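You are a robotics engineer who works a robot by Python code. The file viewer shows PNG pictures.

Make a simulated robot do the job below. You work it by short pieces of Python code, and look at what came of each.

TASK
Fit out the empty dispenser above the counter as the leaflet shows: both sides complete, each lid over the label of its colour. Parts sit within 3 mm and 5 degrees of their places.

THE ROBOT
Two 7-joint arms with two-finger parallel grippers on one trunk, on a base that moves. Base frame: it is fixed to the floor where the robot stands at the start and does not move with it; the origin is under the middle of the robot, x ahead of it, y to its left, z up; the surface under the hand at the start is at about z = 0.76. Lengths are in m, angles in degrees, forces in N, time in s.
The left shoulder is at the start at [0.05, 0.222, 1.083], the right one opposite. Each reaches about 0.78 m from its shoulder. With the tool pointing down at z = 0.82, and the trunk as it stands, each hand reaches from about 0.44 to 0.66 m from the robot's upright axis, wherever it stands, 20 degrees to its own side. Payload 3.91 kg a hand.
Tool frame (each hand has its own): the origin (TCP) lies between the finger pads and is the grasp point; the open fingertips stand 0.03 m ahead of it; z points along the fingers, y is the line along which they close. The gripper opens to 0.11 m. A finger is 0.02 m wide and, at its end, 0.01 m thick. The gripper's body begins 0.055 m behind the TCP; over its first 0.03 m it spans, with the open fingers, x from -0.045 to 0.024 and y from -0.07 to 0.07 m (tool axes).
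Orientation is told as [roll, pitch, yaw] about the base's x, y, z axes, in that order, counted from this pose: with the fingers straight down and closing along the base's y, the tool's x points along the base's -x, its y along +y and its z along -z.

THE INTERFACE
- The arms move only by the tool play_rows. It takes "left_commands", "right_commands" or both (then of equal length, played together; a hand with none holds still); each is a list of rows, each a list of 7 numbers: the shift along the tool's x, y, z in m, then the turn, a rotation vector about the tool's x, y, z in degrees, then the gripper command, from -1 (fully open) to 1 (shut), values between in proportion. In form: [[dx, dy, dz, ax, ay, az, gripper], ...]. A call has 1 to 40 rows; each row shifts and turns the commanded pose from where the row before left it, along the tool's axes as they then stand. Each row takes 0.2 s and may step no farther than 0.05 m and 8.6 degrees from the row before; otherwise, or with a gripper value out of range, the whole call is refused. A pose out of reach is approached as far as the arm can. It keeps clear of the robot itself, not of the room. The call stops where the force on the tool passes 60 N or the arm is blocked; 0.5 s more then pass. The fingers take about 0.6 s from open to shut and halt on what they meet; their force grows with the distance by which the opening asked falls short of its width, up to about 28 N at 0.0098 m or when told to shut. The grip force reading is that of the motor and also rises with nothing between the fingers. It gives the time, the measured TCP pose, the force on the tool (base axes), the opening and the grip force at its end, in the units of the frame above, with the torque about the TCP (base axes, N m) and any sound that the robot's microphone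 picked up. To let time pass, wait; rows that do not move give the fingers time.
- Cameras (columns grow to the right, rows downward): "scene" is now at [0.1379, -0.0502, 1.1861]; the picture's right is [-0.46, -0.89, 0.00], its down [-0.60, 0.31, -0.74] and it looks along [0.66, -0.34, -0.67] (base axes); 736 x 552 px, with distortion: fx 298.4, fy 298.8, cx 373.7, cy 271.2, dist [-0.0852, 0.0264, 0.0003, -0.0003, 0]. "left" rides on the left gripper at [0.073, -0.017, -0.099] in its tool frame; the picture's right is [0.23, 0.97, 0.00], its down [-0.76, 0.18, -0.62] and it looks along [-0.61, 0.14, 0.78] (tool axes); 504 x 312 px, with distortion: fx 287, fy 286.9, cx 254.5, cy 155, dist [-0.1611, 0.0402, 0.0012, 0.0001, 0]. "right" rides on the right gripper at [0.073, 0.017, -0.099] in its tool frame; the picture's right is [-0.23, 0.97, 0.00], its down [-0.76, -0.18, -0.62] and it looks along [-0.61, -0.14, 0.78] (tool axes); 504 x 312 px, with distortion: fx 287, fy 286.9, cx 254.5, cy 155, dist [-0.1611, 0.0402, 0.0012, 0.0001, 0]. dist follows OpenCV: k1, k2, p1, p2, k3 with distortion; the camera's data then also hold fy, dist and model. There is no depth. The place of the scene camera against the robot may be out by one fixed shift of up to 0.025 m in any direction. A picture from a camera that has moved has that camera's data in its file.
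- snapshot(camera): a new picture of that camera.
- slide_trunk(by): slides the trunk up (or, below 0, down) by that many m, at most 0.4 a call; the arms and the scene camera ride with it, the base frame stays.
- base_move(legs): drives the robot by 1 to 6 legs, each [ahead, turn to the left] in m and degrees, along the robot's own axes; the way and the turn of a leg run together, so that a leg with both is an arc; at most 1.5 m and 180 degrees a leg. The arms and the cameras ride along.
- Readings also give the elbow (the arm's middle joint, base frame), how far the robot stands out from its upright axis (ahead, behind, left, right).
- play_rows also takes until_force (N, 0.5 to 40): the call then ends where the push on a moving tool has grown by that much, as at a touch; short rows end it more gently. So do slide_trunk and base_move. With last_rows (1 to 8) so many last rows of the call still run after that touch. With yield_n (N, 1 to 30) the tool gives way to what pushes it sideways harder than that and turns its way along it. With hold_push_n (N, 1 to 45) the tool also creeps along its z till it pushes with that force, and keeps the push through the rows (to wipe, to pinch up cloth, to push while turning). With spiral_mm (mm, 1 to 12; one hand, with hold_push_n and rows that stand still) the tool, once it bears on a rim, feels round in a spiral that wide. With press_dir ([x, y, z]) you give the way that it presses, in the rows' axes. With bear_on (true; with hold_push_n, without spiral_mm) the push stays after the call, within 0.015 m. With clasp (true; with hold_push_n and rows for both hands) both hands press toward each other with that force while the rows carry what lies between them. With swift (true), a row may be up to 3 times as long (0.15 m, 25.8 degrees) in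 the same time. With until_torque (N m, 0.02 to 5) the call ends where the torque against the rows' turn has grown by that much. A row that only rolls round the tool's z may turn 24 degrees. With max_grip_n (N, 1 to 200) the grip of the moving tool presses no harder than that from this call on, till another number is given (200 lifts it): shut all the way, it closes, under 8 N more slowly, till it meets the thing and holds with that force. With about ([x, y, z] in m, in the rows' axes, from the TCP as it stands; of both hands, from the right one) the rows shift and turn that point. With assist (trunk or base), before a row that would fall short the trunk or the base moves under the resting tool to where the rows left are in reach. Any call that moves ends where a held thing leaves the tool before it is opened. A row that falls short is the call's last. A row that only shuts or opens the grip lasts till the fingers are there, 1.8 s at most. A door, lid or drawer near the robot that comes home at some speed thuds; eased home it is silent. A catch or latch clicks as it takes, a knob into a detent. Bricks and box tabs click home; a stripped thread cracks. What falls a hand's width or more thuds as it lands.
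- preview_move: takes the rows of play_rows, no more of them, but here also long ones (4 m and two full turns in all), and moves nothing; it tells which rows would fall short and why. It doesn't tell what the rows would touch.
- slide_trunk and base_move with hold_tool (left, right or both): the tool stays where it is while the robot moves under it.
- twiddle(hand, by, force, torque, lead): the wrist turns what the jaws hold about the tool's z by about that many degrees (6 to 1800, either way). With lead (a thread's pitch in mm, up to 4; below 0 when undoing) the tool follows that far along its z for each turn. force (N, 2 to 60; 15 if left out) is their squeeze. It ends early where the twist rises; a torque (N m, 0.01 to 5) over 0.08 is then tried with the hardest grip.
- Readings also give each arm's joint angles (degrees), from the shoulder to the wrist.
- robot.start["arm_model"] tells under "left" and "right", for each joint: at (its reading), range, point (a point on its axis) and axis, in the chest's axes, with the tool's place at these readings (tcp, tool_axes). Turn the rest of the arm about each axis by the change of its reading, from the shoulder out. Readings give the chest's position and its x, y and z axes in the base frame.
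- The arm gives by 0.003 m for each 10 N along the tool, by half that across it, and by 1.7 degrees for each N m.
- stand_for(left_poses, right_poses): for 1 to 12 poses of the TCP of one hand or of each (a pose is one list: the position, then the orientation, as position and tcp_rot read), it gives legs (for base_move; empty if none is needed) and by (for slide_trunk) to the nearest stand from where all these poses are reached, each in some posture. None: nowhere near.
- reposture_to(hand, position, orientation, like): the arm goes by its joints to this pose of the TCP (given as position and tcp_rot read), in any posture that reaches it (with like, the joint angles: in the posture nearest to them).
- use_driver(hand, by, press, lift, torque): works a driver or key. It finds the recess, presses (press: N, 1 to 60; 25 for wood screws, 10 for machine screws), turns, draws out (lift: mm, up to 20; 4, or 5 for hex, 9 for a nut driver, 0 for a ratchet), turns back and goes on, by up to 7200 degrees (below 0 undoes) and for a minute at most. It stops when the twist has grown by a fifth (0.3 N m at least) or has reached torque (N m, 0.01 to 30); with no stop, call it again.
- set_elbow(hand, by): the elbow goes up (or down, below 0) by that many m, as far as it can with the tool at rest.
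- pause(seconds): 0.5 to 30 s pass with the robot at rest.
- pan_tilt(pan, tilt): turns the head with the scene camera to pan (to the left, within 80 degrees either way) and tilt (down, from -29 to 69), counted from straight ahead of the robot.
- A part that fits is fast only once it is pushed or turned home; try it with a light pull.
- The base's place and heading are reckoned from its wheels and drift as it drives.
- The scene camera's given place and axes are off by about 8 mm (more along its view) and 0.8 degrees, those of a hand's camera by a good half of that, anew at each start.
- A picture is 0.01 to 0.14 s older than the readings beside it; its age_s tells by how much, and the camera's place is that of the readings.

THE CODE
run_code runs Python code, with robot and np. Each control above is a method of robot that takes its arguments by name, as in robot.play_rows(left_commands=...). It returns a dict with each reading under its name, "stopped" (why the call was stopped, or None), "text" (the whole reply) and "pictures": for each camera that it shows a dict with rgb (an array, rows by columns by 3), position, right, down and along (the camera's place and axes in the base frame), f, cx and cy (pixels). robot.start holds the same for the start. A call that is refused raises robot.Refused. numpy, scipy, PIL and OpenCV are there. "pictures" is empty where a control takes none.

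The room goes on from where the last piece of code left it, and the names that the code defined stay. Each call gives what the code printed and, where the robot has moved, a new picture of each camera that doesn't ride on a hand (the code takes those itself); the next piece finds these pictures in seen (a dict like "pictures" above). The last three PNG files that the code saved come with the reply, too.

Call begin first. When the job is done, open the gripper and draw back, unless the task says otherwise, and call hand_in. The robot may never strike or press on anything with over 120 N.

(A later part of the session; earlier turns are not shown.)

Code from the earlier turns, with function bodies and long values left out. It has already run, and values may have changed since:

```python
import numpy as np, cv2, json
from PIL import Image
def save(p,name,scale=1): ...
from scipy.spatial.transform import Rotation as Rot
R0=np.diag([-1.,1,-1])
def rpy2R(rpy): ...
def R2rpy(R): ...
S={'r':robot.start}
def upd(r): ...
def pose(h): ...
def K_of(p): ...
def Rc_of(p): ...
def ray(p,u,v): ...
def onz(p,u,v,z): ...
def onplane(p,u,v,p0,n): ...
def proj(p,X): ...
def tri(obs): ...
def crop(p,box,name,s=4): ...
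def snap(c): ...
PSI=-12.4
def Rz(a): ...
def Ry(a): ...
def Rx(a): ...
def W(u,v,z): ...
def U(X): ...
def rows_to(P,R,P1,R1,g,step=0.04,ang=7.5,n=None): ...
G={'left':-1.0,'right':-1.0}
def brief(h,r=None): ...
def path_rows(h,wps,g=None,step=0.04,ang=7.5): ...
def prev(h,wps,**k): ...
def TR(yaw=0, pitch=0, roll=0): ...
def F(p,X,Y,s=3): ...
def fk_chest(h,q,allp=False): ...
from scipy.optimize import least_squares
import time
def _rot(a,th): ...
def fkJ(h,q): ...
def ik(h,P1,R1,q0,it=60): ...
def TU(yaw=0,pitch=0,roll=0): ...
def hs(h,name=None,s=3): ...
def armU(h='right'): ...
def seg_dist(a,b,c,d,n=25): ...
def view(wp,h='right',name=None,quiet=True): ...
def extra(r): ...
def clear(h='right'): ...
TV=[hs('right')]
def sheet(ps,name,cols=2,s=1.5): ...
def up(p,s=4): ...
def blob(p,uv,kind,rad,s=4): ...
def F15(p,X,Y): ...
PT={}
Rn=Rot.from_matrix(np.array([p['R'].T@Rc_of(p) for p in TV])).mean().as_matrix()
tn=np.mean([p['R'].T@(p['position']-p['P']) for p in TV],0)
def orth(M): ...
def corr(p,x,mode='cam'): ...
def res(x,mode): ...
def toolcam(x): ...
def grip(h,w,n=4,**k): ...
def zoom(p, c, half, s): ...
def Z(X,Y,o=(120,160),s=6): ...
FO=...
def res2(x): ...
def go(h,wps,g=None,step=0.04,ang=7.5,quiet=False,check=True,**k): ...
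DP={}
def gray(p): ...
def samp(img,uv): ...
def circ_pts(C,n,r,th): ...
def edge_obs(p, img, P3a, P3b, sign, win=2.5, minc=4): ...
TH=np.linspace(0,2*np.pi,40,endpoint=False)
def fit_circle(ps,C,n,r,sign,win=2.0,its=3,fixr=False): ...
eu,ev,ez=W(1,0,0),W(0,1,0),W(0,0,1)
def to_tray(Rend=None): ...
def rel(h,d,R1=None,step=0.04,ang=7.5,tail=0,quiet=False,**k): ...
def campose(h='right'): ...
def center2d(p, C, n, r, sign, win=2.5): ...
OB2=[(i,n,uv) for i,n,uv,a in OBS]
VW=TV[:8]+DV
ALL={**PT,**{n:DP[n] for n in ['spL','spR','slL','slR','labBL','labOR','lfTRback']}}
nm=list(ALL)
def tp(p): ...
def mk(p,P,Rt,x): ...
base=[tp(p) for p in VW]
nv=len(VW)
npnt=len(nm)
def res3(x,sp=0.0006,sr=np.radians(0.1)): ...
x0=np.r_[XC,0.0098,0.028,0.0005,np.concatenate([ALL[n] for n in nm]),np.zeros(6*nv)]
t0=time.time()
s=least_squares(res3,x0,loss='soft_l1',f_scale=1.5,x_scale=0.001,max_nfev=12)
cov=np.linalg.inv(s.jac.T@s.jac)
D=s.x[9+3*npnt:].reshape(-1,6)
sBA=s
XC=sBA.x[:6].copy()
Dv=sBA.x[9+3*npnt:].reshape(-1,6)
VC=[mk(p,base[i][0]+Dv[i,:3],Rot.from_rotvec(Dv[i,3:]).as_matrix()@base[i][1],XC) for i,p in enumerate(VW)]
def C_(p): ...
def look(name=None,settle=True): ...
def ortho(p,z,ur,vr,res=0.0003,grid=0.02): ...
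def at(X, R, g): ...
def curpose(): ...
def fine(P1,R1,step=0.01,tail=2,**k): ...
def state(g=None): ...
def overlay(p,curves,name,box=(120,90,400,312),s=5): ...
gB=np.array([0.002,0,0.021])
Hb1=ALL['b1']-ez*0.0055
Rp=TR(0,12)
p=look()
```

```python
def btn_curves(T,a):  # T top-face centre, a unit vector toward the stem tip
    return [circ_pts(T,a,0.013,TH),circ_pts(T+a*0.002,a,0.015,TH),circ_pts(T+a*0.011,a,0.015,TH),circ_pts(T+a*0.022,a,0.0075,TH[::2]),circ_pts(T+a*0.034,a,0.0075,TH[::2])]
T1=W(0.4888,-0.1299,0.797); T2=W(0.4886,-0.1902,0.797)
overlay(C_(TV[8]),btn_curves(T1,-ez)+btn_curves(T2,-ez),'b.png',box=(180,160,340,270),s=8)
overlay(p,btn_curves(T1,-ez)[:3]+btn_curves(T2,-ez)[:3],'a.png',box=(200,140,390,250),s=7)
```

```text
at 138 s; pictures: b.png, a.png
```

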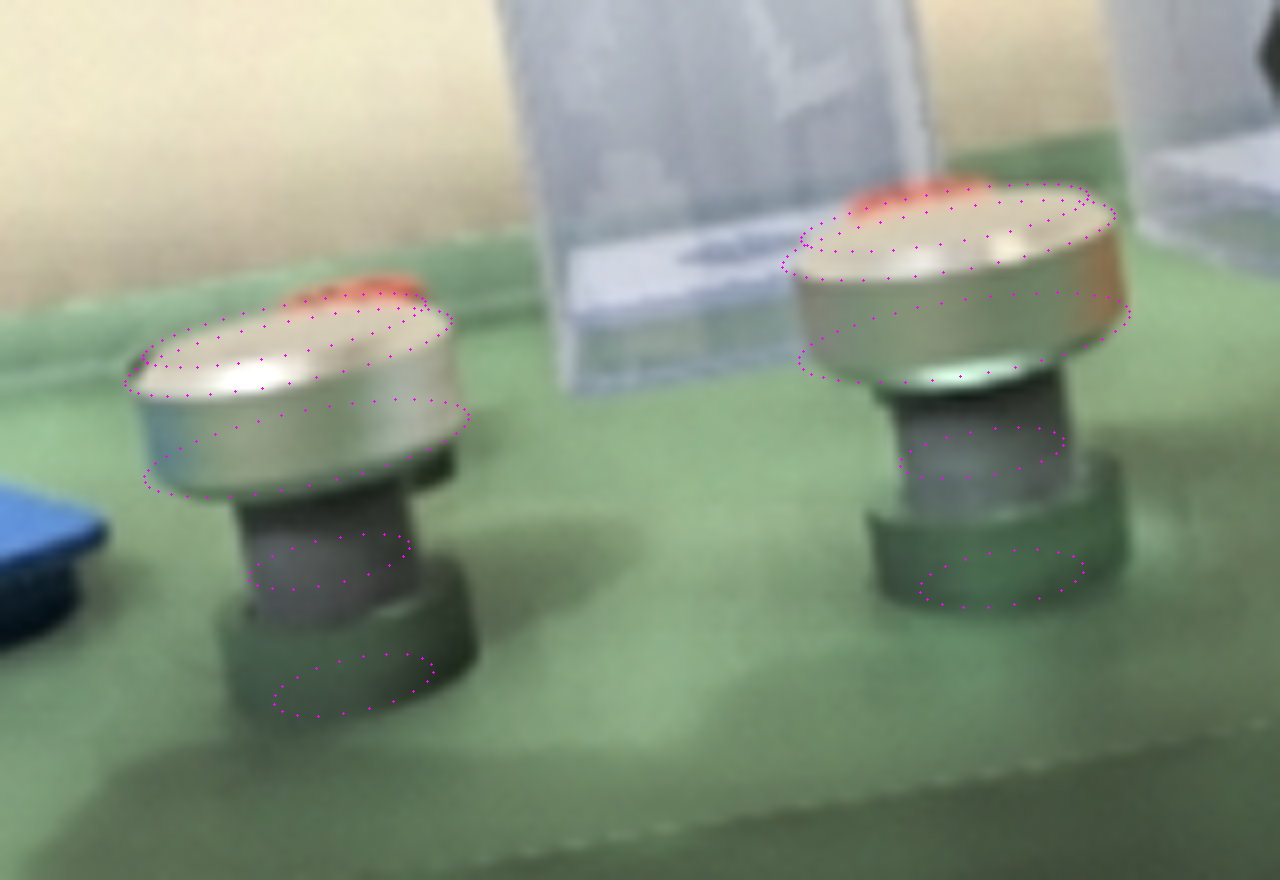

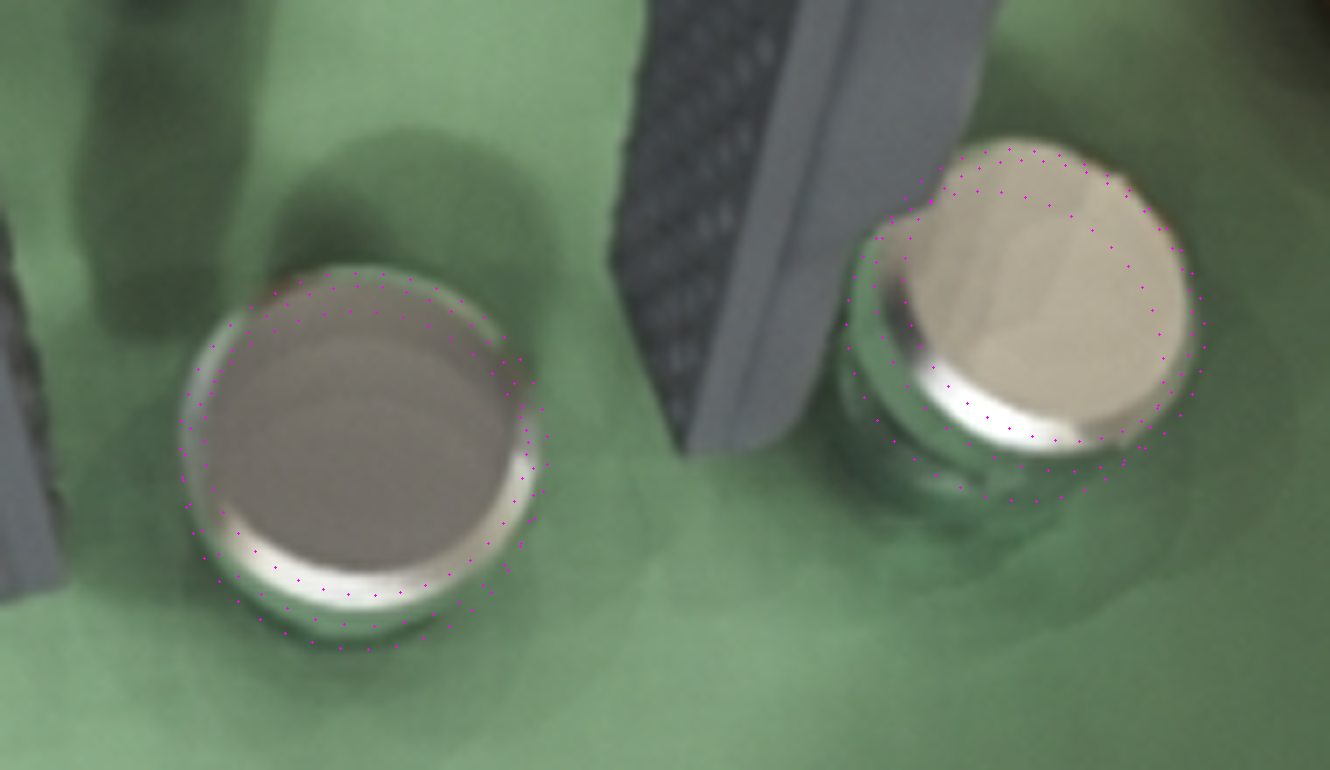

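```python
Hb1=W(0.4898,-0.1295,0.791); Hb2=W(0.4896,-0.1900,0.791)
fine(at(Hb1,Rp,gB),Rp,step=0.005); state(gB)
grip('right',0.0,n=1,max_grip_n=20); upd(robot.pause(seconds=0.5)); state(gB)
pg=look()
rel('right',[0,0,0.012],step=0.003); rel('right',[0,0,0.025],step=0.01); state(gB)
p=look('a.png')
```

```text
TCP [ 0.4969 -0.1294  0.8117] pt [ 0.4905 -0.1293  0.7916] rpy [ 0.3 12.2  0.1] F [ 0.5 -0.4 -0.1] T [ 0.04 -0.03  0.01] w 0.0463 gf 0.2
  TCP [ 0.4969 -0.1296  0.8113] pt [ 0.4905 -0.1295  0.7912] rpy [ 0.3 12.2 -0.4] F [-0.2  0.7  0.2] T [0.04 0.01 0.02] w 0.0279 gf 18.8
right t 142.8 U [ 0.4962 -0.1305  0.8241] rpy [0.3, 12.3, -12.7] F [0.7, -0.6, 0.1] T [0.0, 0.03, 0.01] w 0.0279 gf 18.4 stop None
right t 143.8 U [ 0.4956 -0.1302  0.8487] rpy [0.4, 12.2, -12.7] F [0.0, -0.1, 0.1] T [-0.01, -0.01, 0.01] w 0.0279 gf 18.8 stop None
  TCP [ 0.4956 -0.1299  0.848 ] pt [ 0.4892 -0.1297  0.8279] rpy [ 0.4 12.1 -0.4] F [ 0.  -0.1  0.1] T [-0.01 -0.01  0.01] w 0.0279 gf 18.8
at 144 s; pictures: scene, a.png
```

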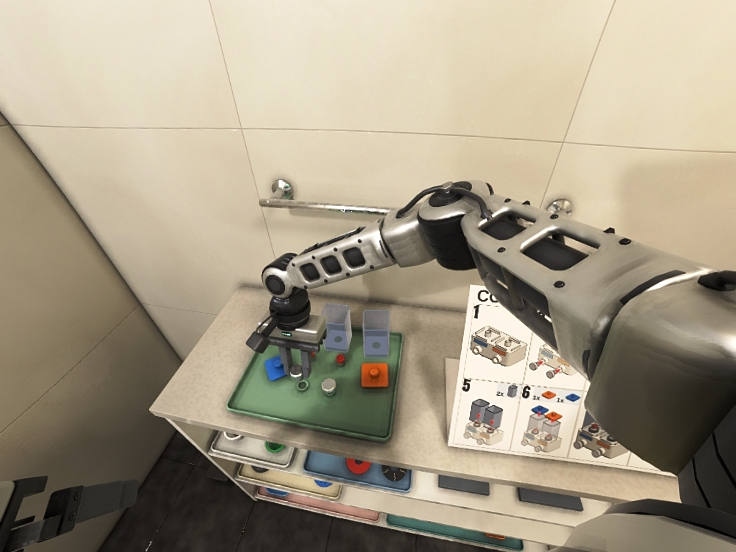

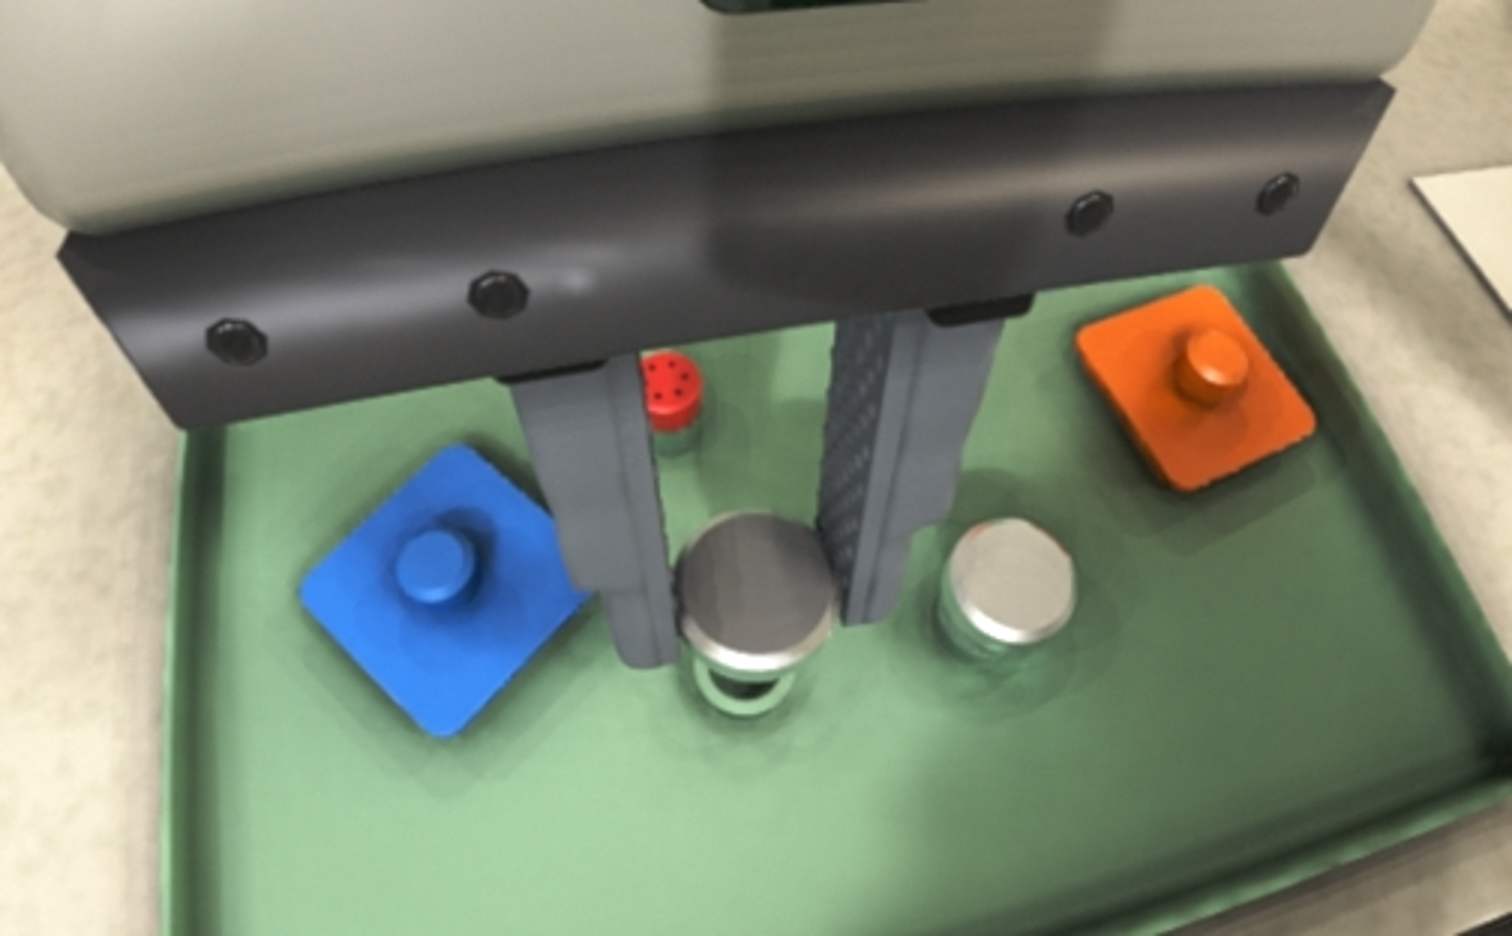

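```python
Pl,Rl=pose('left')
go('left',[(Pl+W(-0.10,0.14,0.03),Rz(25)@Rl)]); print(U(S['r']['left_elbow']),S['r']['stands out'])
Hl=W(0.450,-0.095,0.779); Rl_=TR(15,-61.5)
go('right',[(at(W(0.46,-0.11,0.85),TR(8,-20),gB),TR(8,-20)),(at(Hl+ez*0.06,Rl_,gB),Rl_)],ang=6); clear(); state(gB)
p=look('a.png')
```

```text
left t 145.7 U [0.0942 0.0919 1.0789] rpy [-0.6, -20.2, 37.4] F [0.0, 1.0, 0.5] T [0.0, 0.0, 0.05] w 0.1101 gf 0.0 stop None
[-0.2307  0.0682  1.192 ] [0.57, 0.293, 0.579, 0.402]
right t 149.0 U [ 0.4322 -0.0994  0.8515] rpy [-0.4, -61.9, 3.3] F [0.0, -0.9, 0.1] T [-0.05, 0.01, -0.02] w 0.0279 gf 18.1 stop None
  q [70.5, 1.6, -127.8, 84.1, 23.6, -96.3, 139.6] elbow [ 0.432 -0.299  1.123] {'top': 0.216, 'side': 0.216, 'rail': 0.263}
  TCP [ 0.433  -0.0992  0.8512] pt [ 0.45   -0.0947  0.8395] rpy [ -0.5 -61.8  15.6] F [ 0.2 -0.9  0.1] T [-0.05 -0.   -0.02] w 0.0279 gf 18.1
at 149 s; pictures: scene, a.png
```

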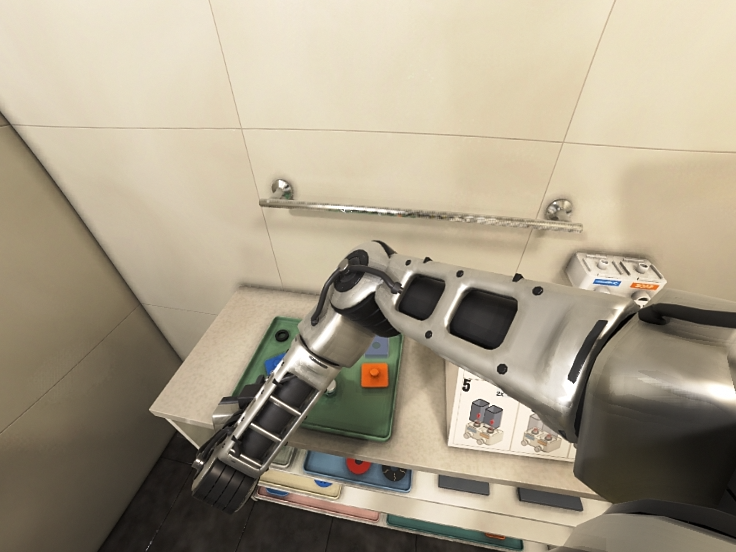

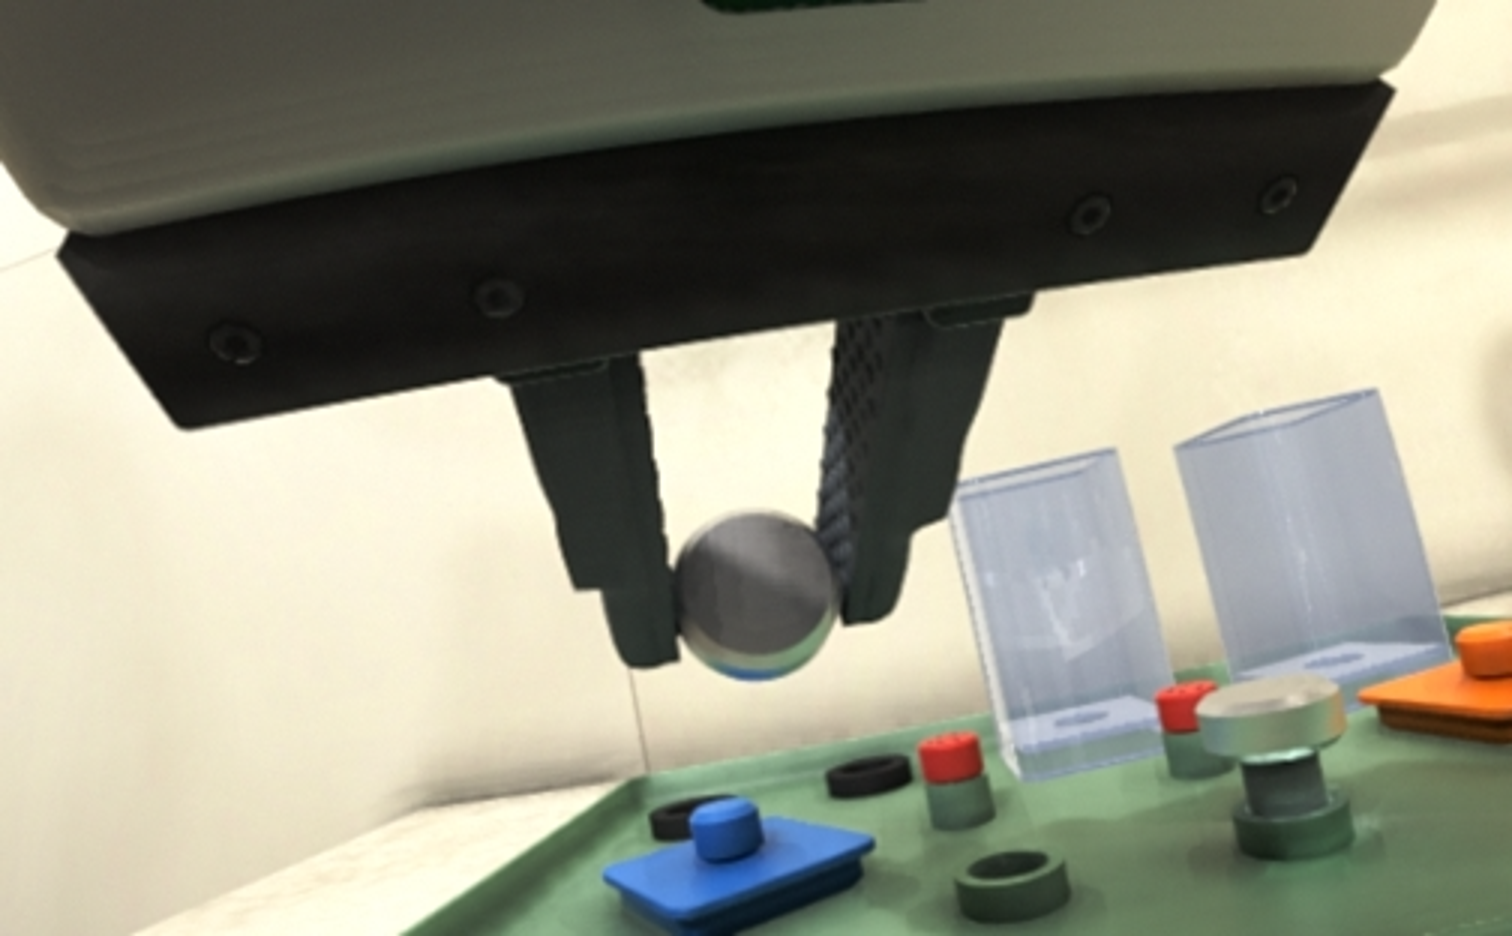

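```python
pside=p
r=fine(at(Hl+ez*0.008,Rl_,gB),Rl_,step=0.005,tail=0,until_force=4); state(gB); clear()
if not r['stopped']:
    r=rel('right',[0,0,-0.011],step=0.001,until_force=2.5); state(gB)
p=look('a.png')
```

```text
TCP [ 0.4312 -0.1     0.7991] pt [ 0.4481 -0.0955  0.7874] rpy [ -0.5 -61.8  15.6] F [-1.   0.4  0. ] T [0.01 0.01 0.01] w 0.0279 gf 18.5
  q [60.0, 0.7, -124.9, 72.3, 15.2, -92.1, 137.0] elbow [ 0.411 -0.312  1.075] {'top': 0.208, 'side': 0.203, 'rail': 0.279}
right t 154.4 U [ 0.4312 -0.0996  0.7935] rpy [-0.4, -61.8, 3.3] F [0.5, 0.4, -0.4] T [0.02, 0.0, 0.0] w 0.0279 gf 19.2 stop stopped in row 9 (right hand): the force on the tool changed by as much as was asked; the commanded pose now lies on the row's line, as far along as the tool got
["stopped in row 9 (right hand): the force on the tool changed by as much as was asked; the commanded pose now lies on the row's line, as far along as the tool got"]
  TCP [ 0.4311 -0.0992  0.7924] pt [ 0.448  -0.0946  0.7807] rpy [ -0.3 -61.7  15.5] F [ 0.4  0.5 -0.4] T [0.02 0.   0.  ] w 0.0279 gf 19.2
at 155 s; pictures: scene, a.png
```

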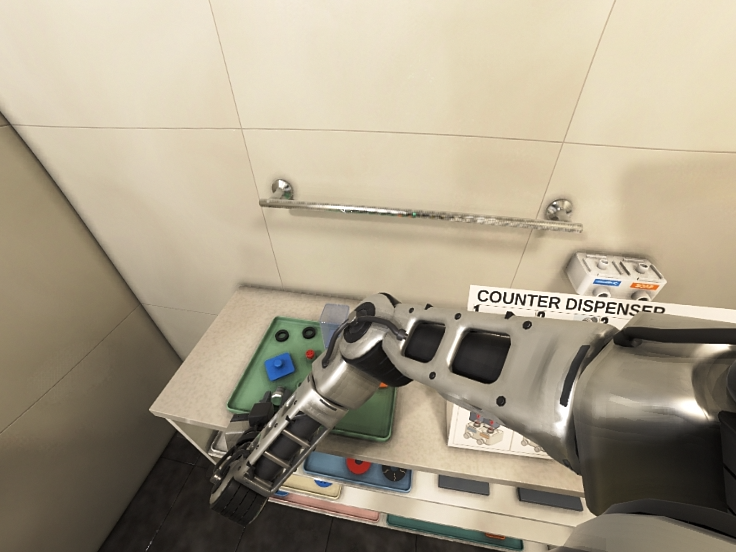

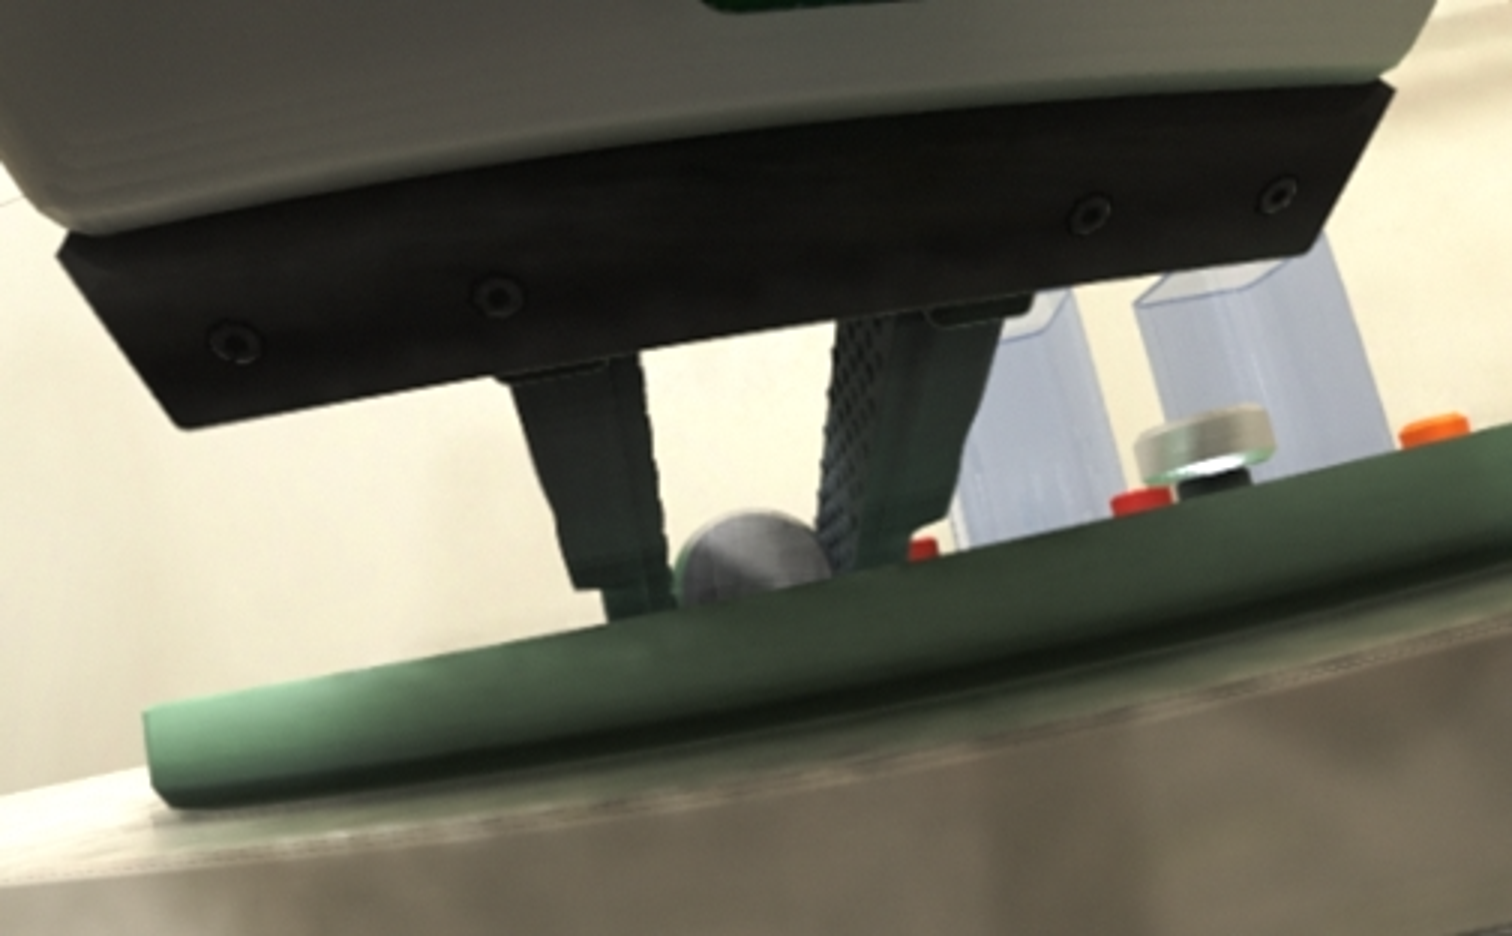

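```python
rel('right',[0,0,-0.001],tail=2); state(gB)
grip('right',0.036,n=4); upd(robot.pause(seconds=0.8))
p1=look()
P,R=curpose(); Hc=P+R@gB; Hc[2]=0.7835
wps=[(at(Hc,TR(15,a),gB),TR(15,a)) for a in np.linspace(-61.5,-20,12)]
P0,R0_=pose('right'); off=P0-P
go('right',[(a+off,b) for a,b in wps],step=0.01,ang=4); state(gB); clear()
p2=look('a.png')
```

```text
right t 155.6 U [ 0.4314 -0.0981  0.7926] rpy [-0.4, -61.9, 3.3] F [0.5, -0.3, 3.2] T [-0.03, -0.02, 0.02] w 0.0279 gf 18.9 stop None
  TCP [ 0.432  -0.0986  0.7925] pt [ 0.449  -0.094   0.7808] rpy [ -0.4 -61.8  15.6] F [ 0.6 -0.2  3.2] T [-0.03 -0.03  0.02] w 0.0279 gf 18.9
right t 161.0 U [ 0.4424 -0.0951  0.8041] rpy [0.2, -20.1, 2.3] F [-0.6, -0.5, 0.8] T [0.0, 0.03, 0.01] w 0.0358 gf 0.1 stop None
  TCP [ 0.4424 -0.0956  0.8033] pt [ 0.4476 -0.0942  0.7829] rpy [  0.1 -20.1  14.8] F [-0.5 -0.6  0.8] T [-0.01  0.03  0.01] w 0.0358 gf 0.1
  q [66.2, 15.1, -106.3, 77.4, 49.2, -69.0, 108.2] elbow [ 0.47  -0.355  1.113] {'top': 0.156, 'side': 0.156, 'rail': 0.225}
at 161 s; pictures: scene, a.png
```

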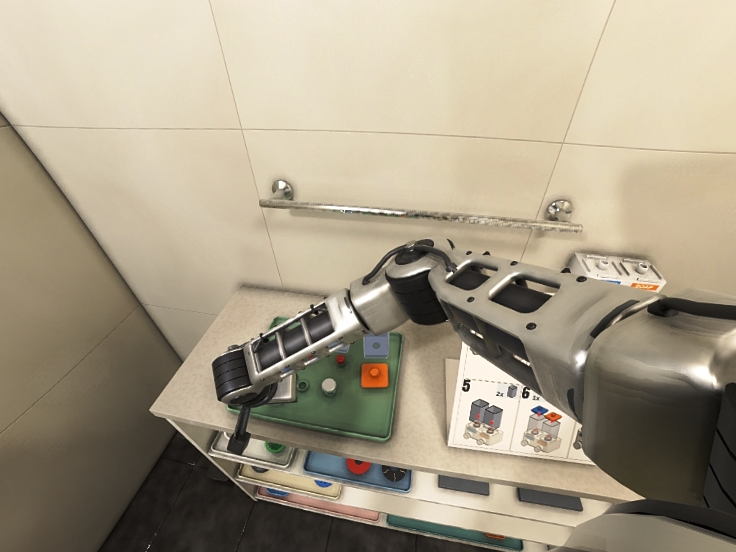

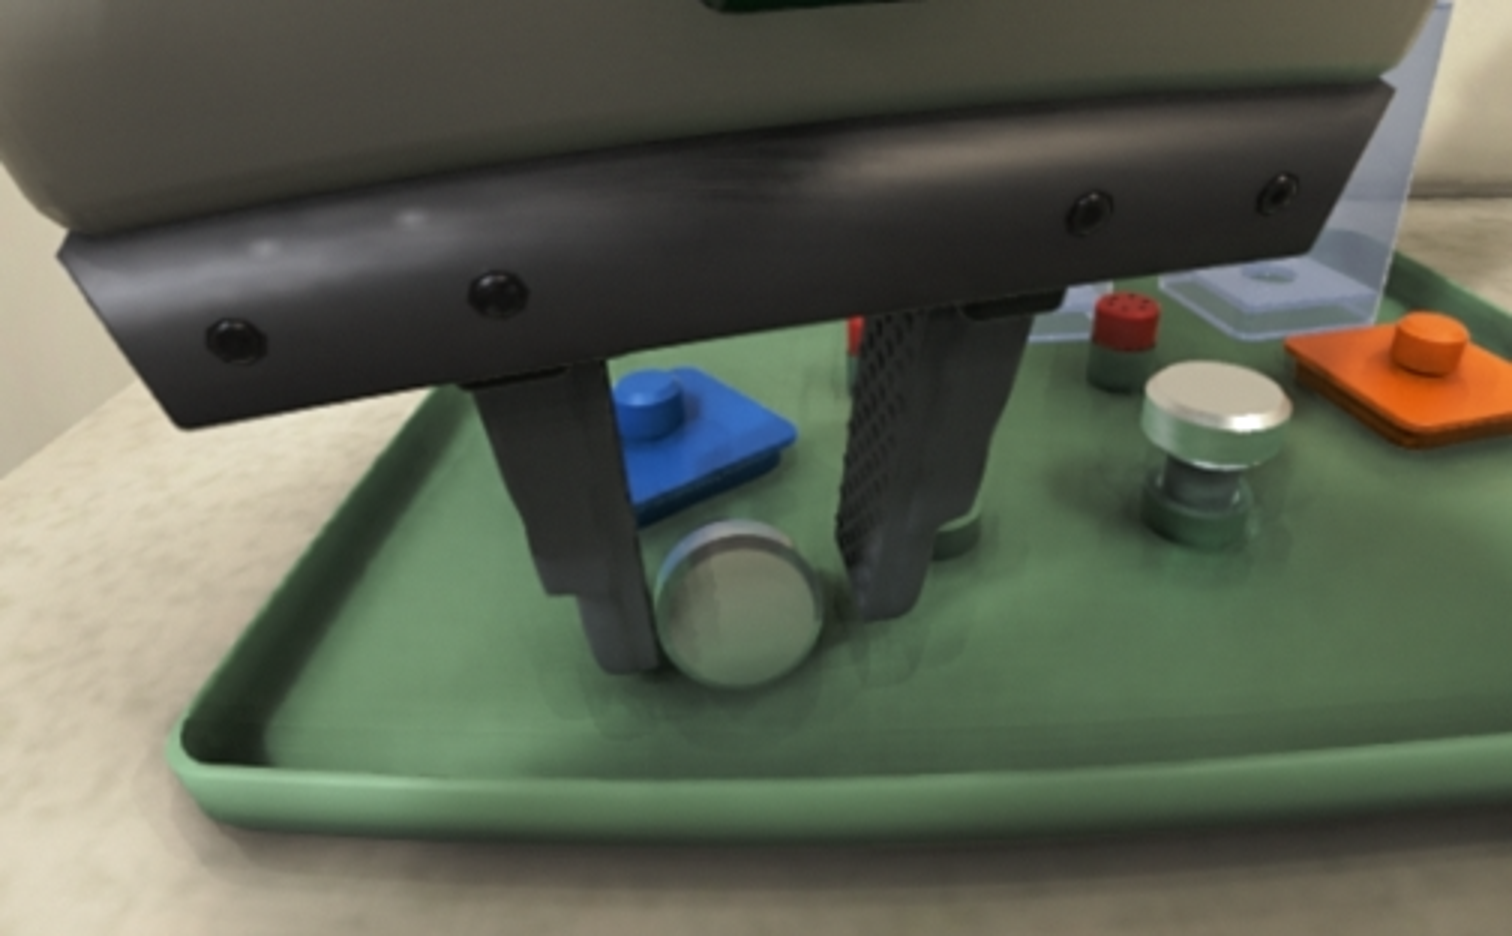

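```python
P,R=curpose(); Hc=P+R@gB; P0,_=pose('right'); off=P0-P
wps=[(at(Hc,TR(15,a),gB)+off,TR(15,a)) for a in np.linspace(-20,19,11)[1:]]
go('right',wps,step=0.01,ang=4.5); state(gB); clear()
p3=look()
def axis_of(yaw,dip): return Rz(PSI+yaw)@np.array([np.cos(np.radians(dip)),0,-np.sin(np.radians(dip))])
def btn_curves(H,a):  # H head centre, a toward stem tip
    return [circ_pts(H-a*0.006,a,0.0125,TH),circ_pts(H-a*0.0035,a,0.015,TH),circ_pts(H+a*0.0035,a,0.015,TH),circ_pts(H+a*0.017,a,0.0078,TH[::2]),circ_pts(H+a*0.028,a,0.0078,TH)]
H=W(0.449,-0.0925,0.7784); a=axis_of(12,16.4)
overlay(p3,btn_curves(H,a),'a.png',box=(190,140,320,250),s=9)
overlay(p2,btn_curves(H,a),'b.png',box=(190,140,320,250),s=9)
```

```text
right t 163.9 U [ 0.4572 -0.0928  0.8024] rpy [0.2, 19.0, 2.5] F [-0.2, 0.6, -0.1] T [0.04, -0.01, 0.02] w 0.0358 gf 0.1 stop None
  TCP [ 0.4565 -0.0931  0.8023] pt [ 0.4481 -0.0953  0.7831] rpy [ 0.1 18.9 14.9] F [-0.3  0.5 -0.1] T [ 0.04 -0.    0.02] w 0.0358 gf 0.1
  q [62.5, 8.8, -88.9, 40.0, 91.5, -76.5, 58.2] elbow [ 0.445 -0.331  1.098] {'top': 0.179, 'side': 0.179, 'rail': 0.194}
at 164 s; pictures: scene, a.png, b.png
```

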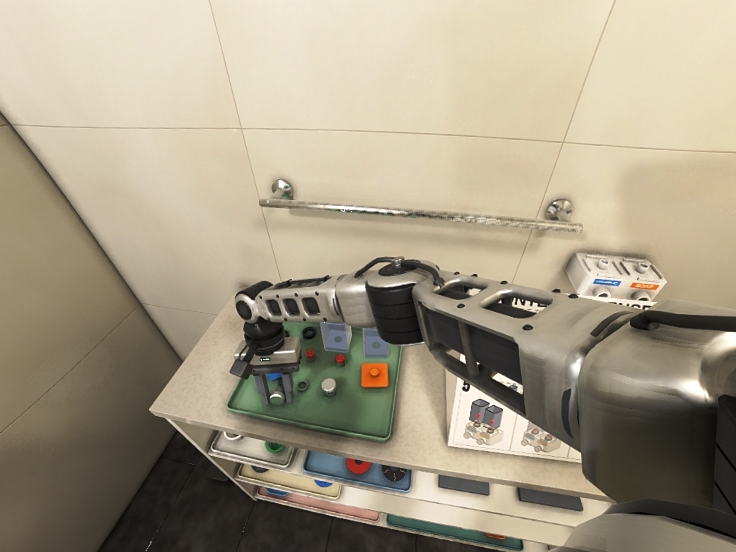

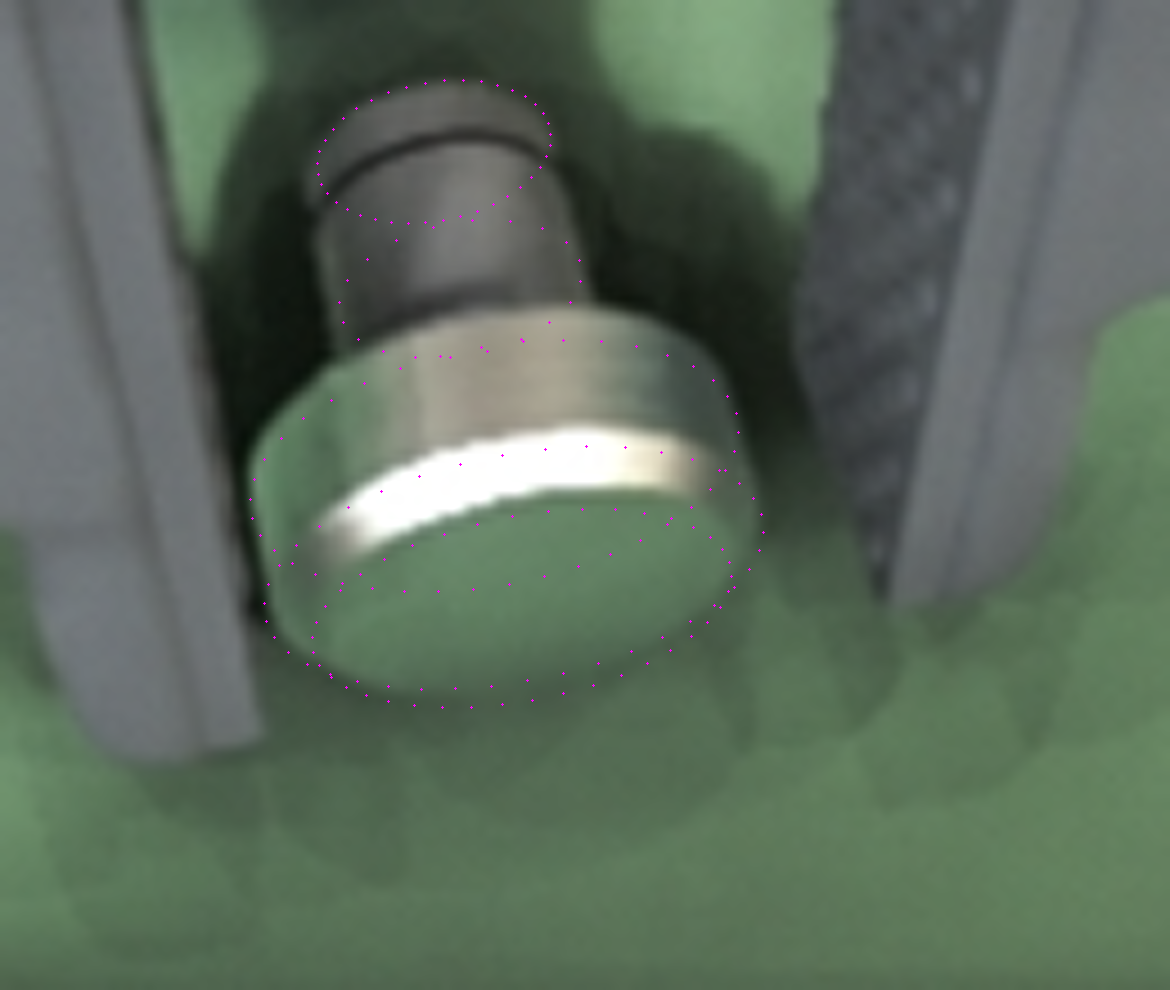

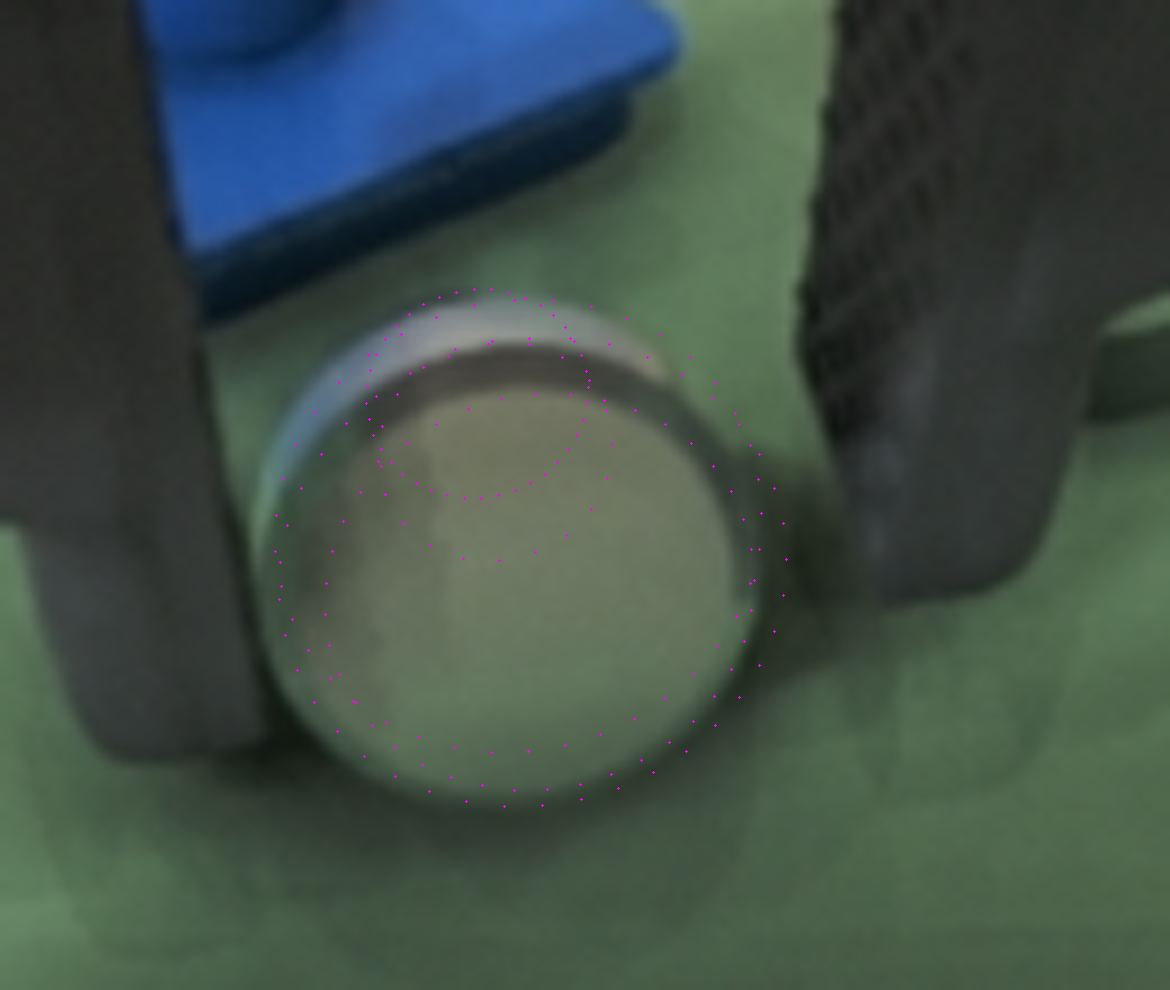

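```python
gI=np.array([-0.002,0,0.020])
H=W(0.4502,-0.0928,0.7786); Rg=TR(14,19)
fine(at(H+W(0,-0.0008,0),Rg,gI),Rg,step=0.002); state(gI)
grip('right',0.0,n=1,max_grip_n=28); upd(robot.pause(seconds=0.5)); state(gI)
pg=look()
rel('right',[0,0,0.015],step=0.004); rel('right',[0,0,0.04],step=0.015); state(gI)
p=look()
tc=toolcam(XC)
def toolpic(p): q=dict(tc); q['rgb']=p['rgb']; q.pop('g',None); return q
aT=Rg.T@axis_of(14,16.4); print(aT)
overlay(toolpic(p),btn_curves(gI,aT),'a.png',box=(190,140,320,250),s=9)
```

```text
TCP [ 0.4548 -0.0925  0.7985] pt [ 0.4503 -0.0935  0.779 ] rpy [ 0.3 19.2 14.4] F [-0.8  0.3  0. ] T [-0.02 -0.    0.  ] w 0.0358 gf 0.0
  TCP [ 0.4547 -0.0924  0.7984] pt [ 0.4501 -0.0935  0.7789] rpy [ 0.3 19.2 14.4] F [ 0.3 -0.3  0.5] T [0.01 0.02 0.03] w 0.0276 gf 27.9
right t 168.3 U [ 0.4553 -0.0919  0.814 ] rpy [0.3, 19.2, 2.0] F [-0.2, -0.5, 0.3] T [0.02, -0.01, -0.02] w 0.0276 gf 28.2 stop None
right t 169.2 U [ 0.4545 -0.0918  0.8537] rpy [0.3, 19.2, 2.0] F [0.3, -0.8, 0.1] T [0.01, -0.01, 0.0] w 0.0276 gf 27.9 stop None
  TCP [ 0.4542 -0.0922  0.8546] pt [ 0.4497 -0.0933  0.8351] rpy [ 0.2 19.1 14.3] F [ 0.5 -0.7  0.1] T [ 0.01 -0.01  0.  ] w 0.0276 gf 27.9
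[-0.999   0.     -0.0454]
at 170 s; pictures: scene, a.png
```

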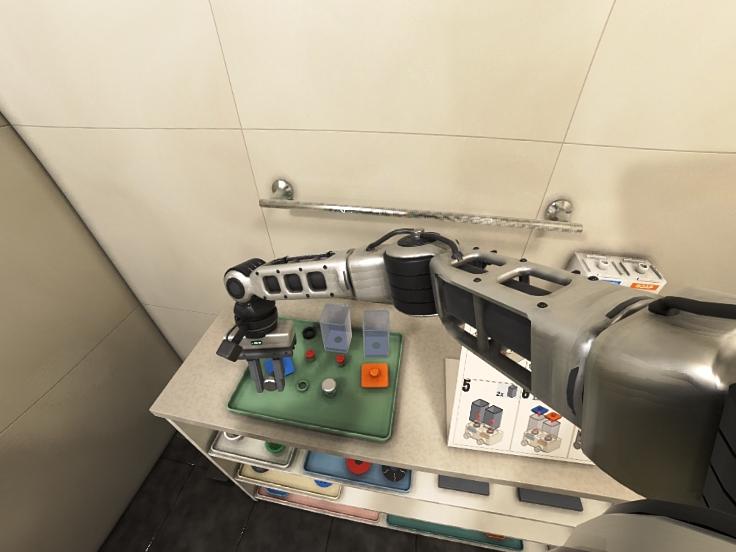

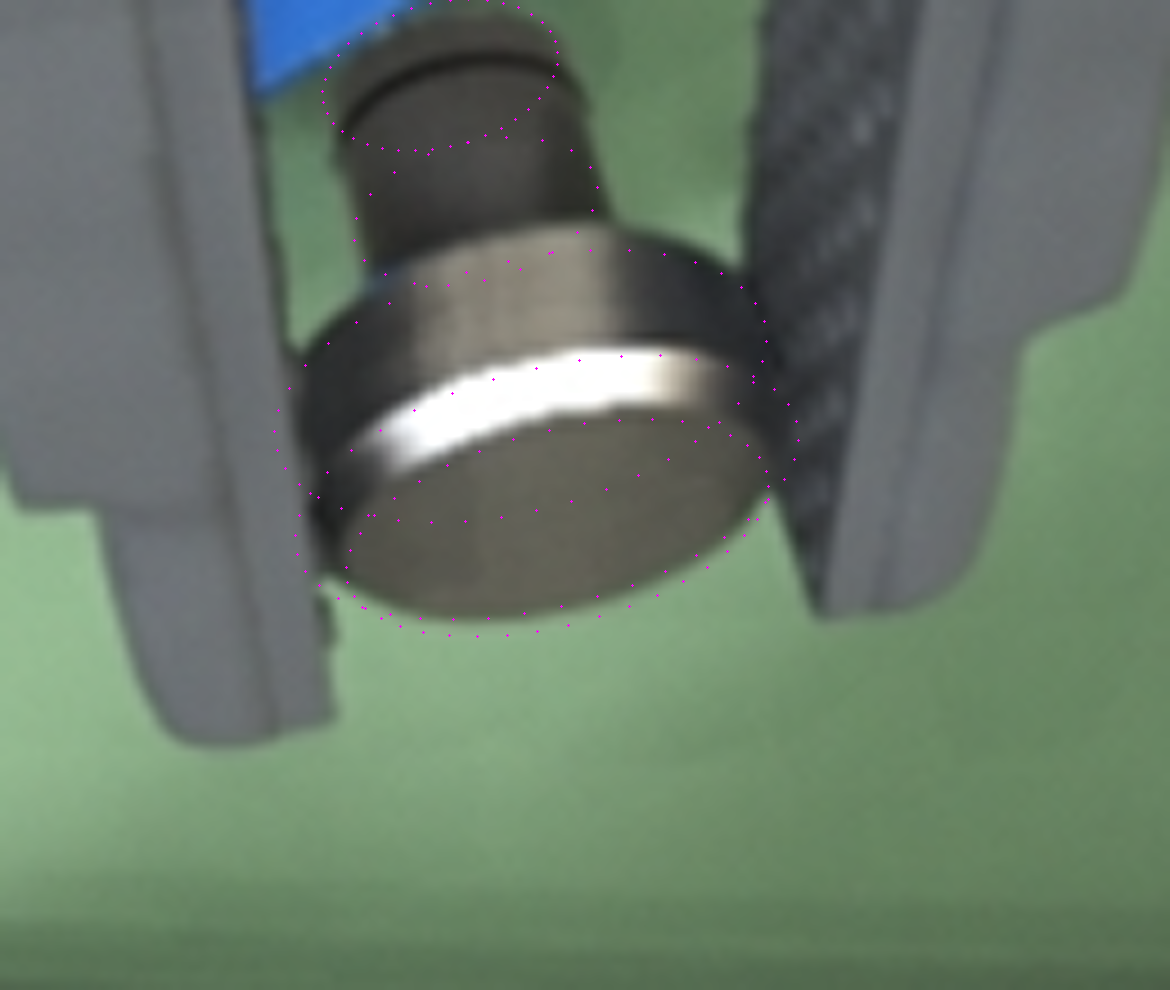

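```python
def to_disp(v,Rend,zend=1.07,uend=0.625,z=1.15):
    P,R=pose('right'); u=U(P)
    go('right',[(W(min(u[0],0.53),u[1],0.95),R),(W(0.55,-0.24,1.08),TR(0,-5)),(W(0.585,-0.36,z),TR(0,-10))]); clear()
    go('right',[(W(0.60,-0.52,z),TR(0,-10)),(W(0.61,v,z),TR(0,-10)),(W(uend,v,zend),Rend)]); clear()
Ri=TR(-0.2,1.0)
to_disp(-0.788,Ri)
p=look('a.png'); state(gI)
overlay(toolpic(p),btn_curves(gI,aT),'b.png',box=(190,125,320,235),s=9)
```

```text
right t 172.8 U [ 0.5846 -0.357   1.1528] rpy [-0.4, -10.2, -12.3] F [0.0, -0.2, 0.0] T [-0.04, 0.0, 0.0] w 0.0276 gf 28.0 stop None
  q [97.7, 73.8, -78.4, 112.8, 89.1, -105.6, 81.8] elbow [ 0.506 -0.628  1.254] {'top': 0.24, 'side': 0.284, 'rail': 0.26}
right t 176.2 U [ 0.6243 -0.791   1.067 ] rpy [0.0, 1.1, -12.6] F [0.7, -0.1, 0.2] T [0.0, -0.01, -0.05] w 0.0276 gf 28.0 stop None
  q [89.5, 118.3, -85.8, 75.7, 89.3, -94.6, 1.9] elbow [ 0.339 -0.778  1.238] {'top': 0.228, 'side': 0.404, 'rail': 0.26}
  TCP [ 0.6243 -0.7905  1.0668] pt [ 0.6259 -0.7905  1.0467] rpy [-0.   1.1 -0.3] F [ 0.6 -0.2  0.3] T [-0.02  0.01  0.01] w 0.0276 gf 28.3
at 177 s; pictures: scene, a.png, b.png
```

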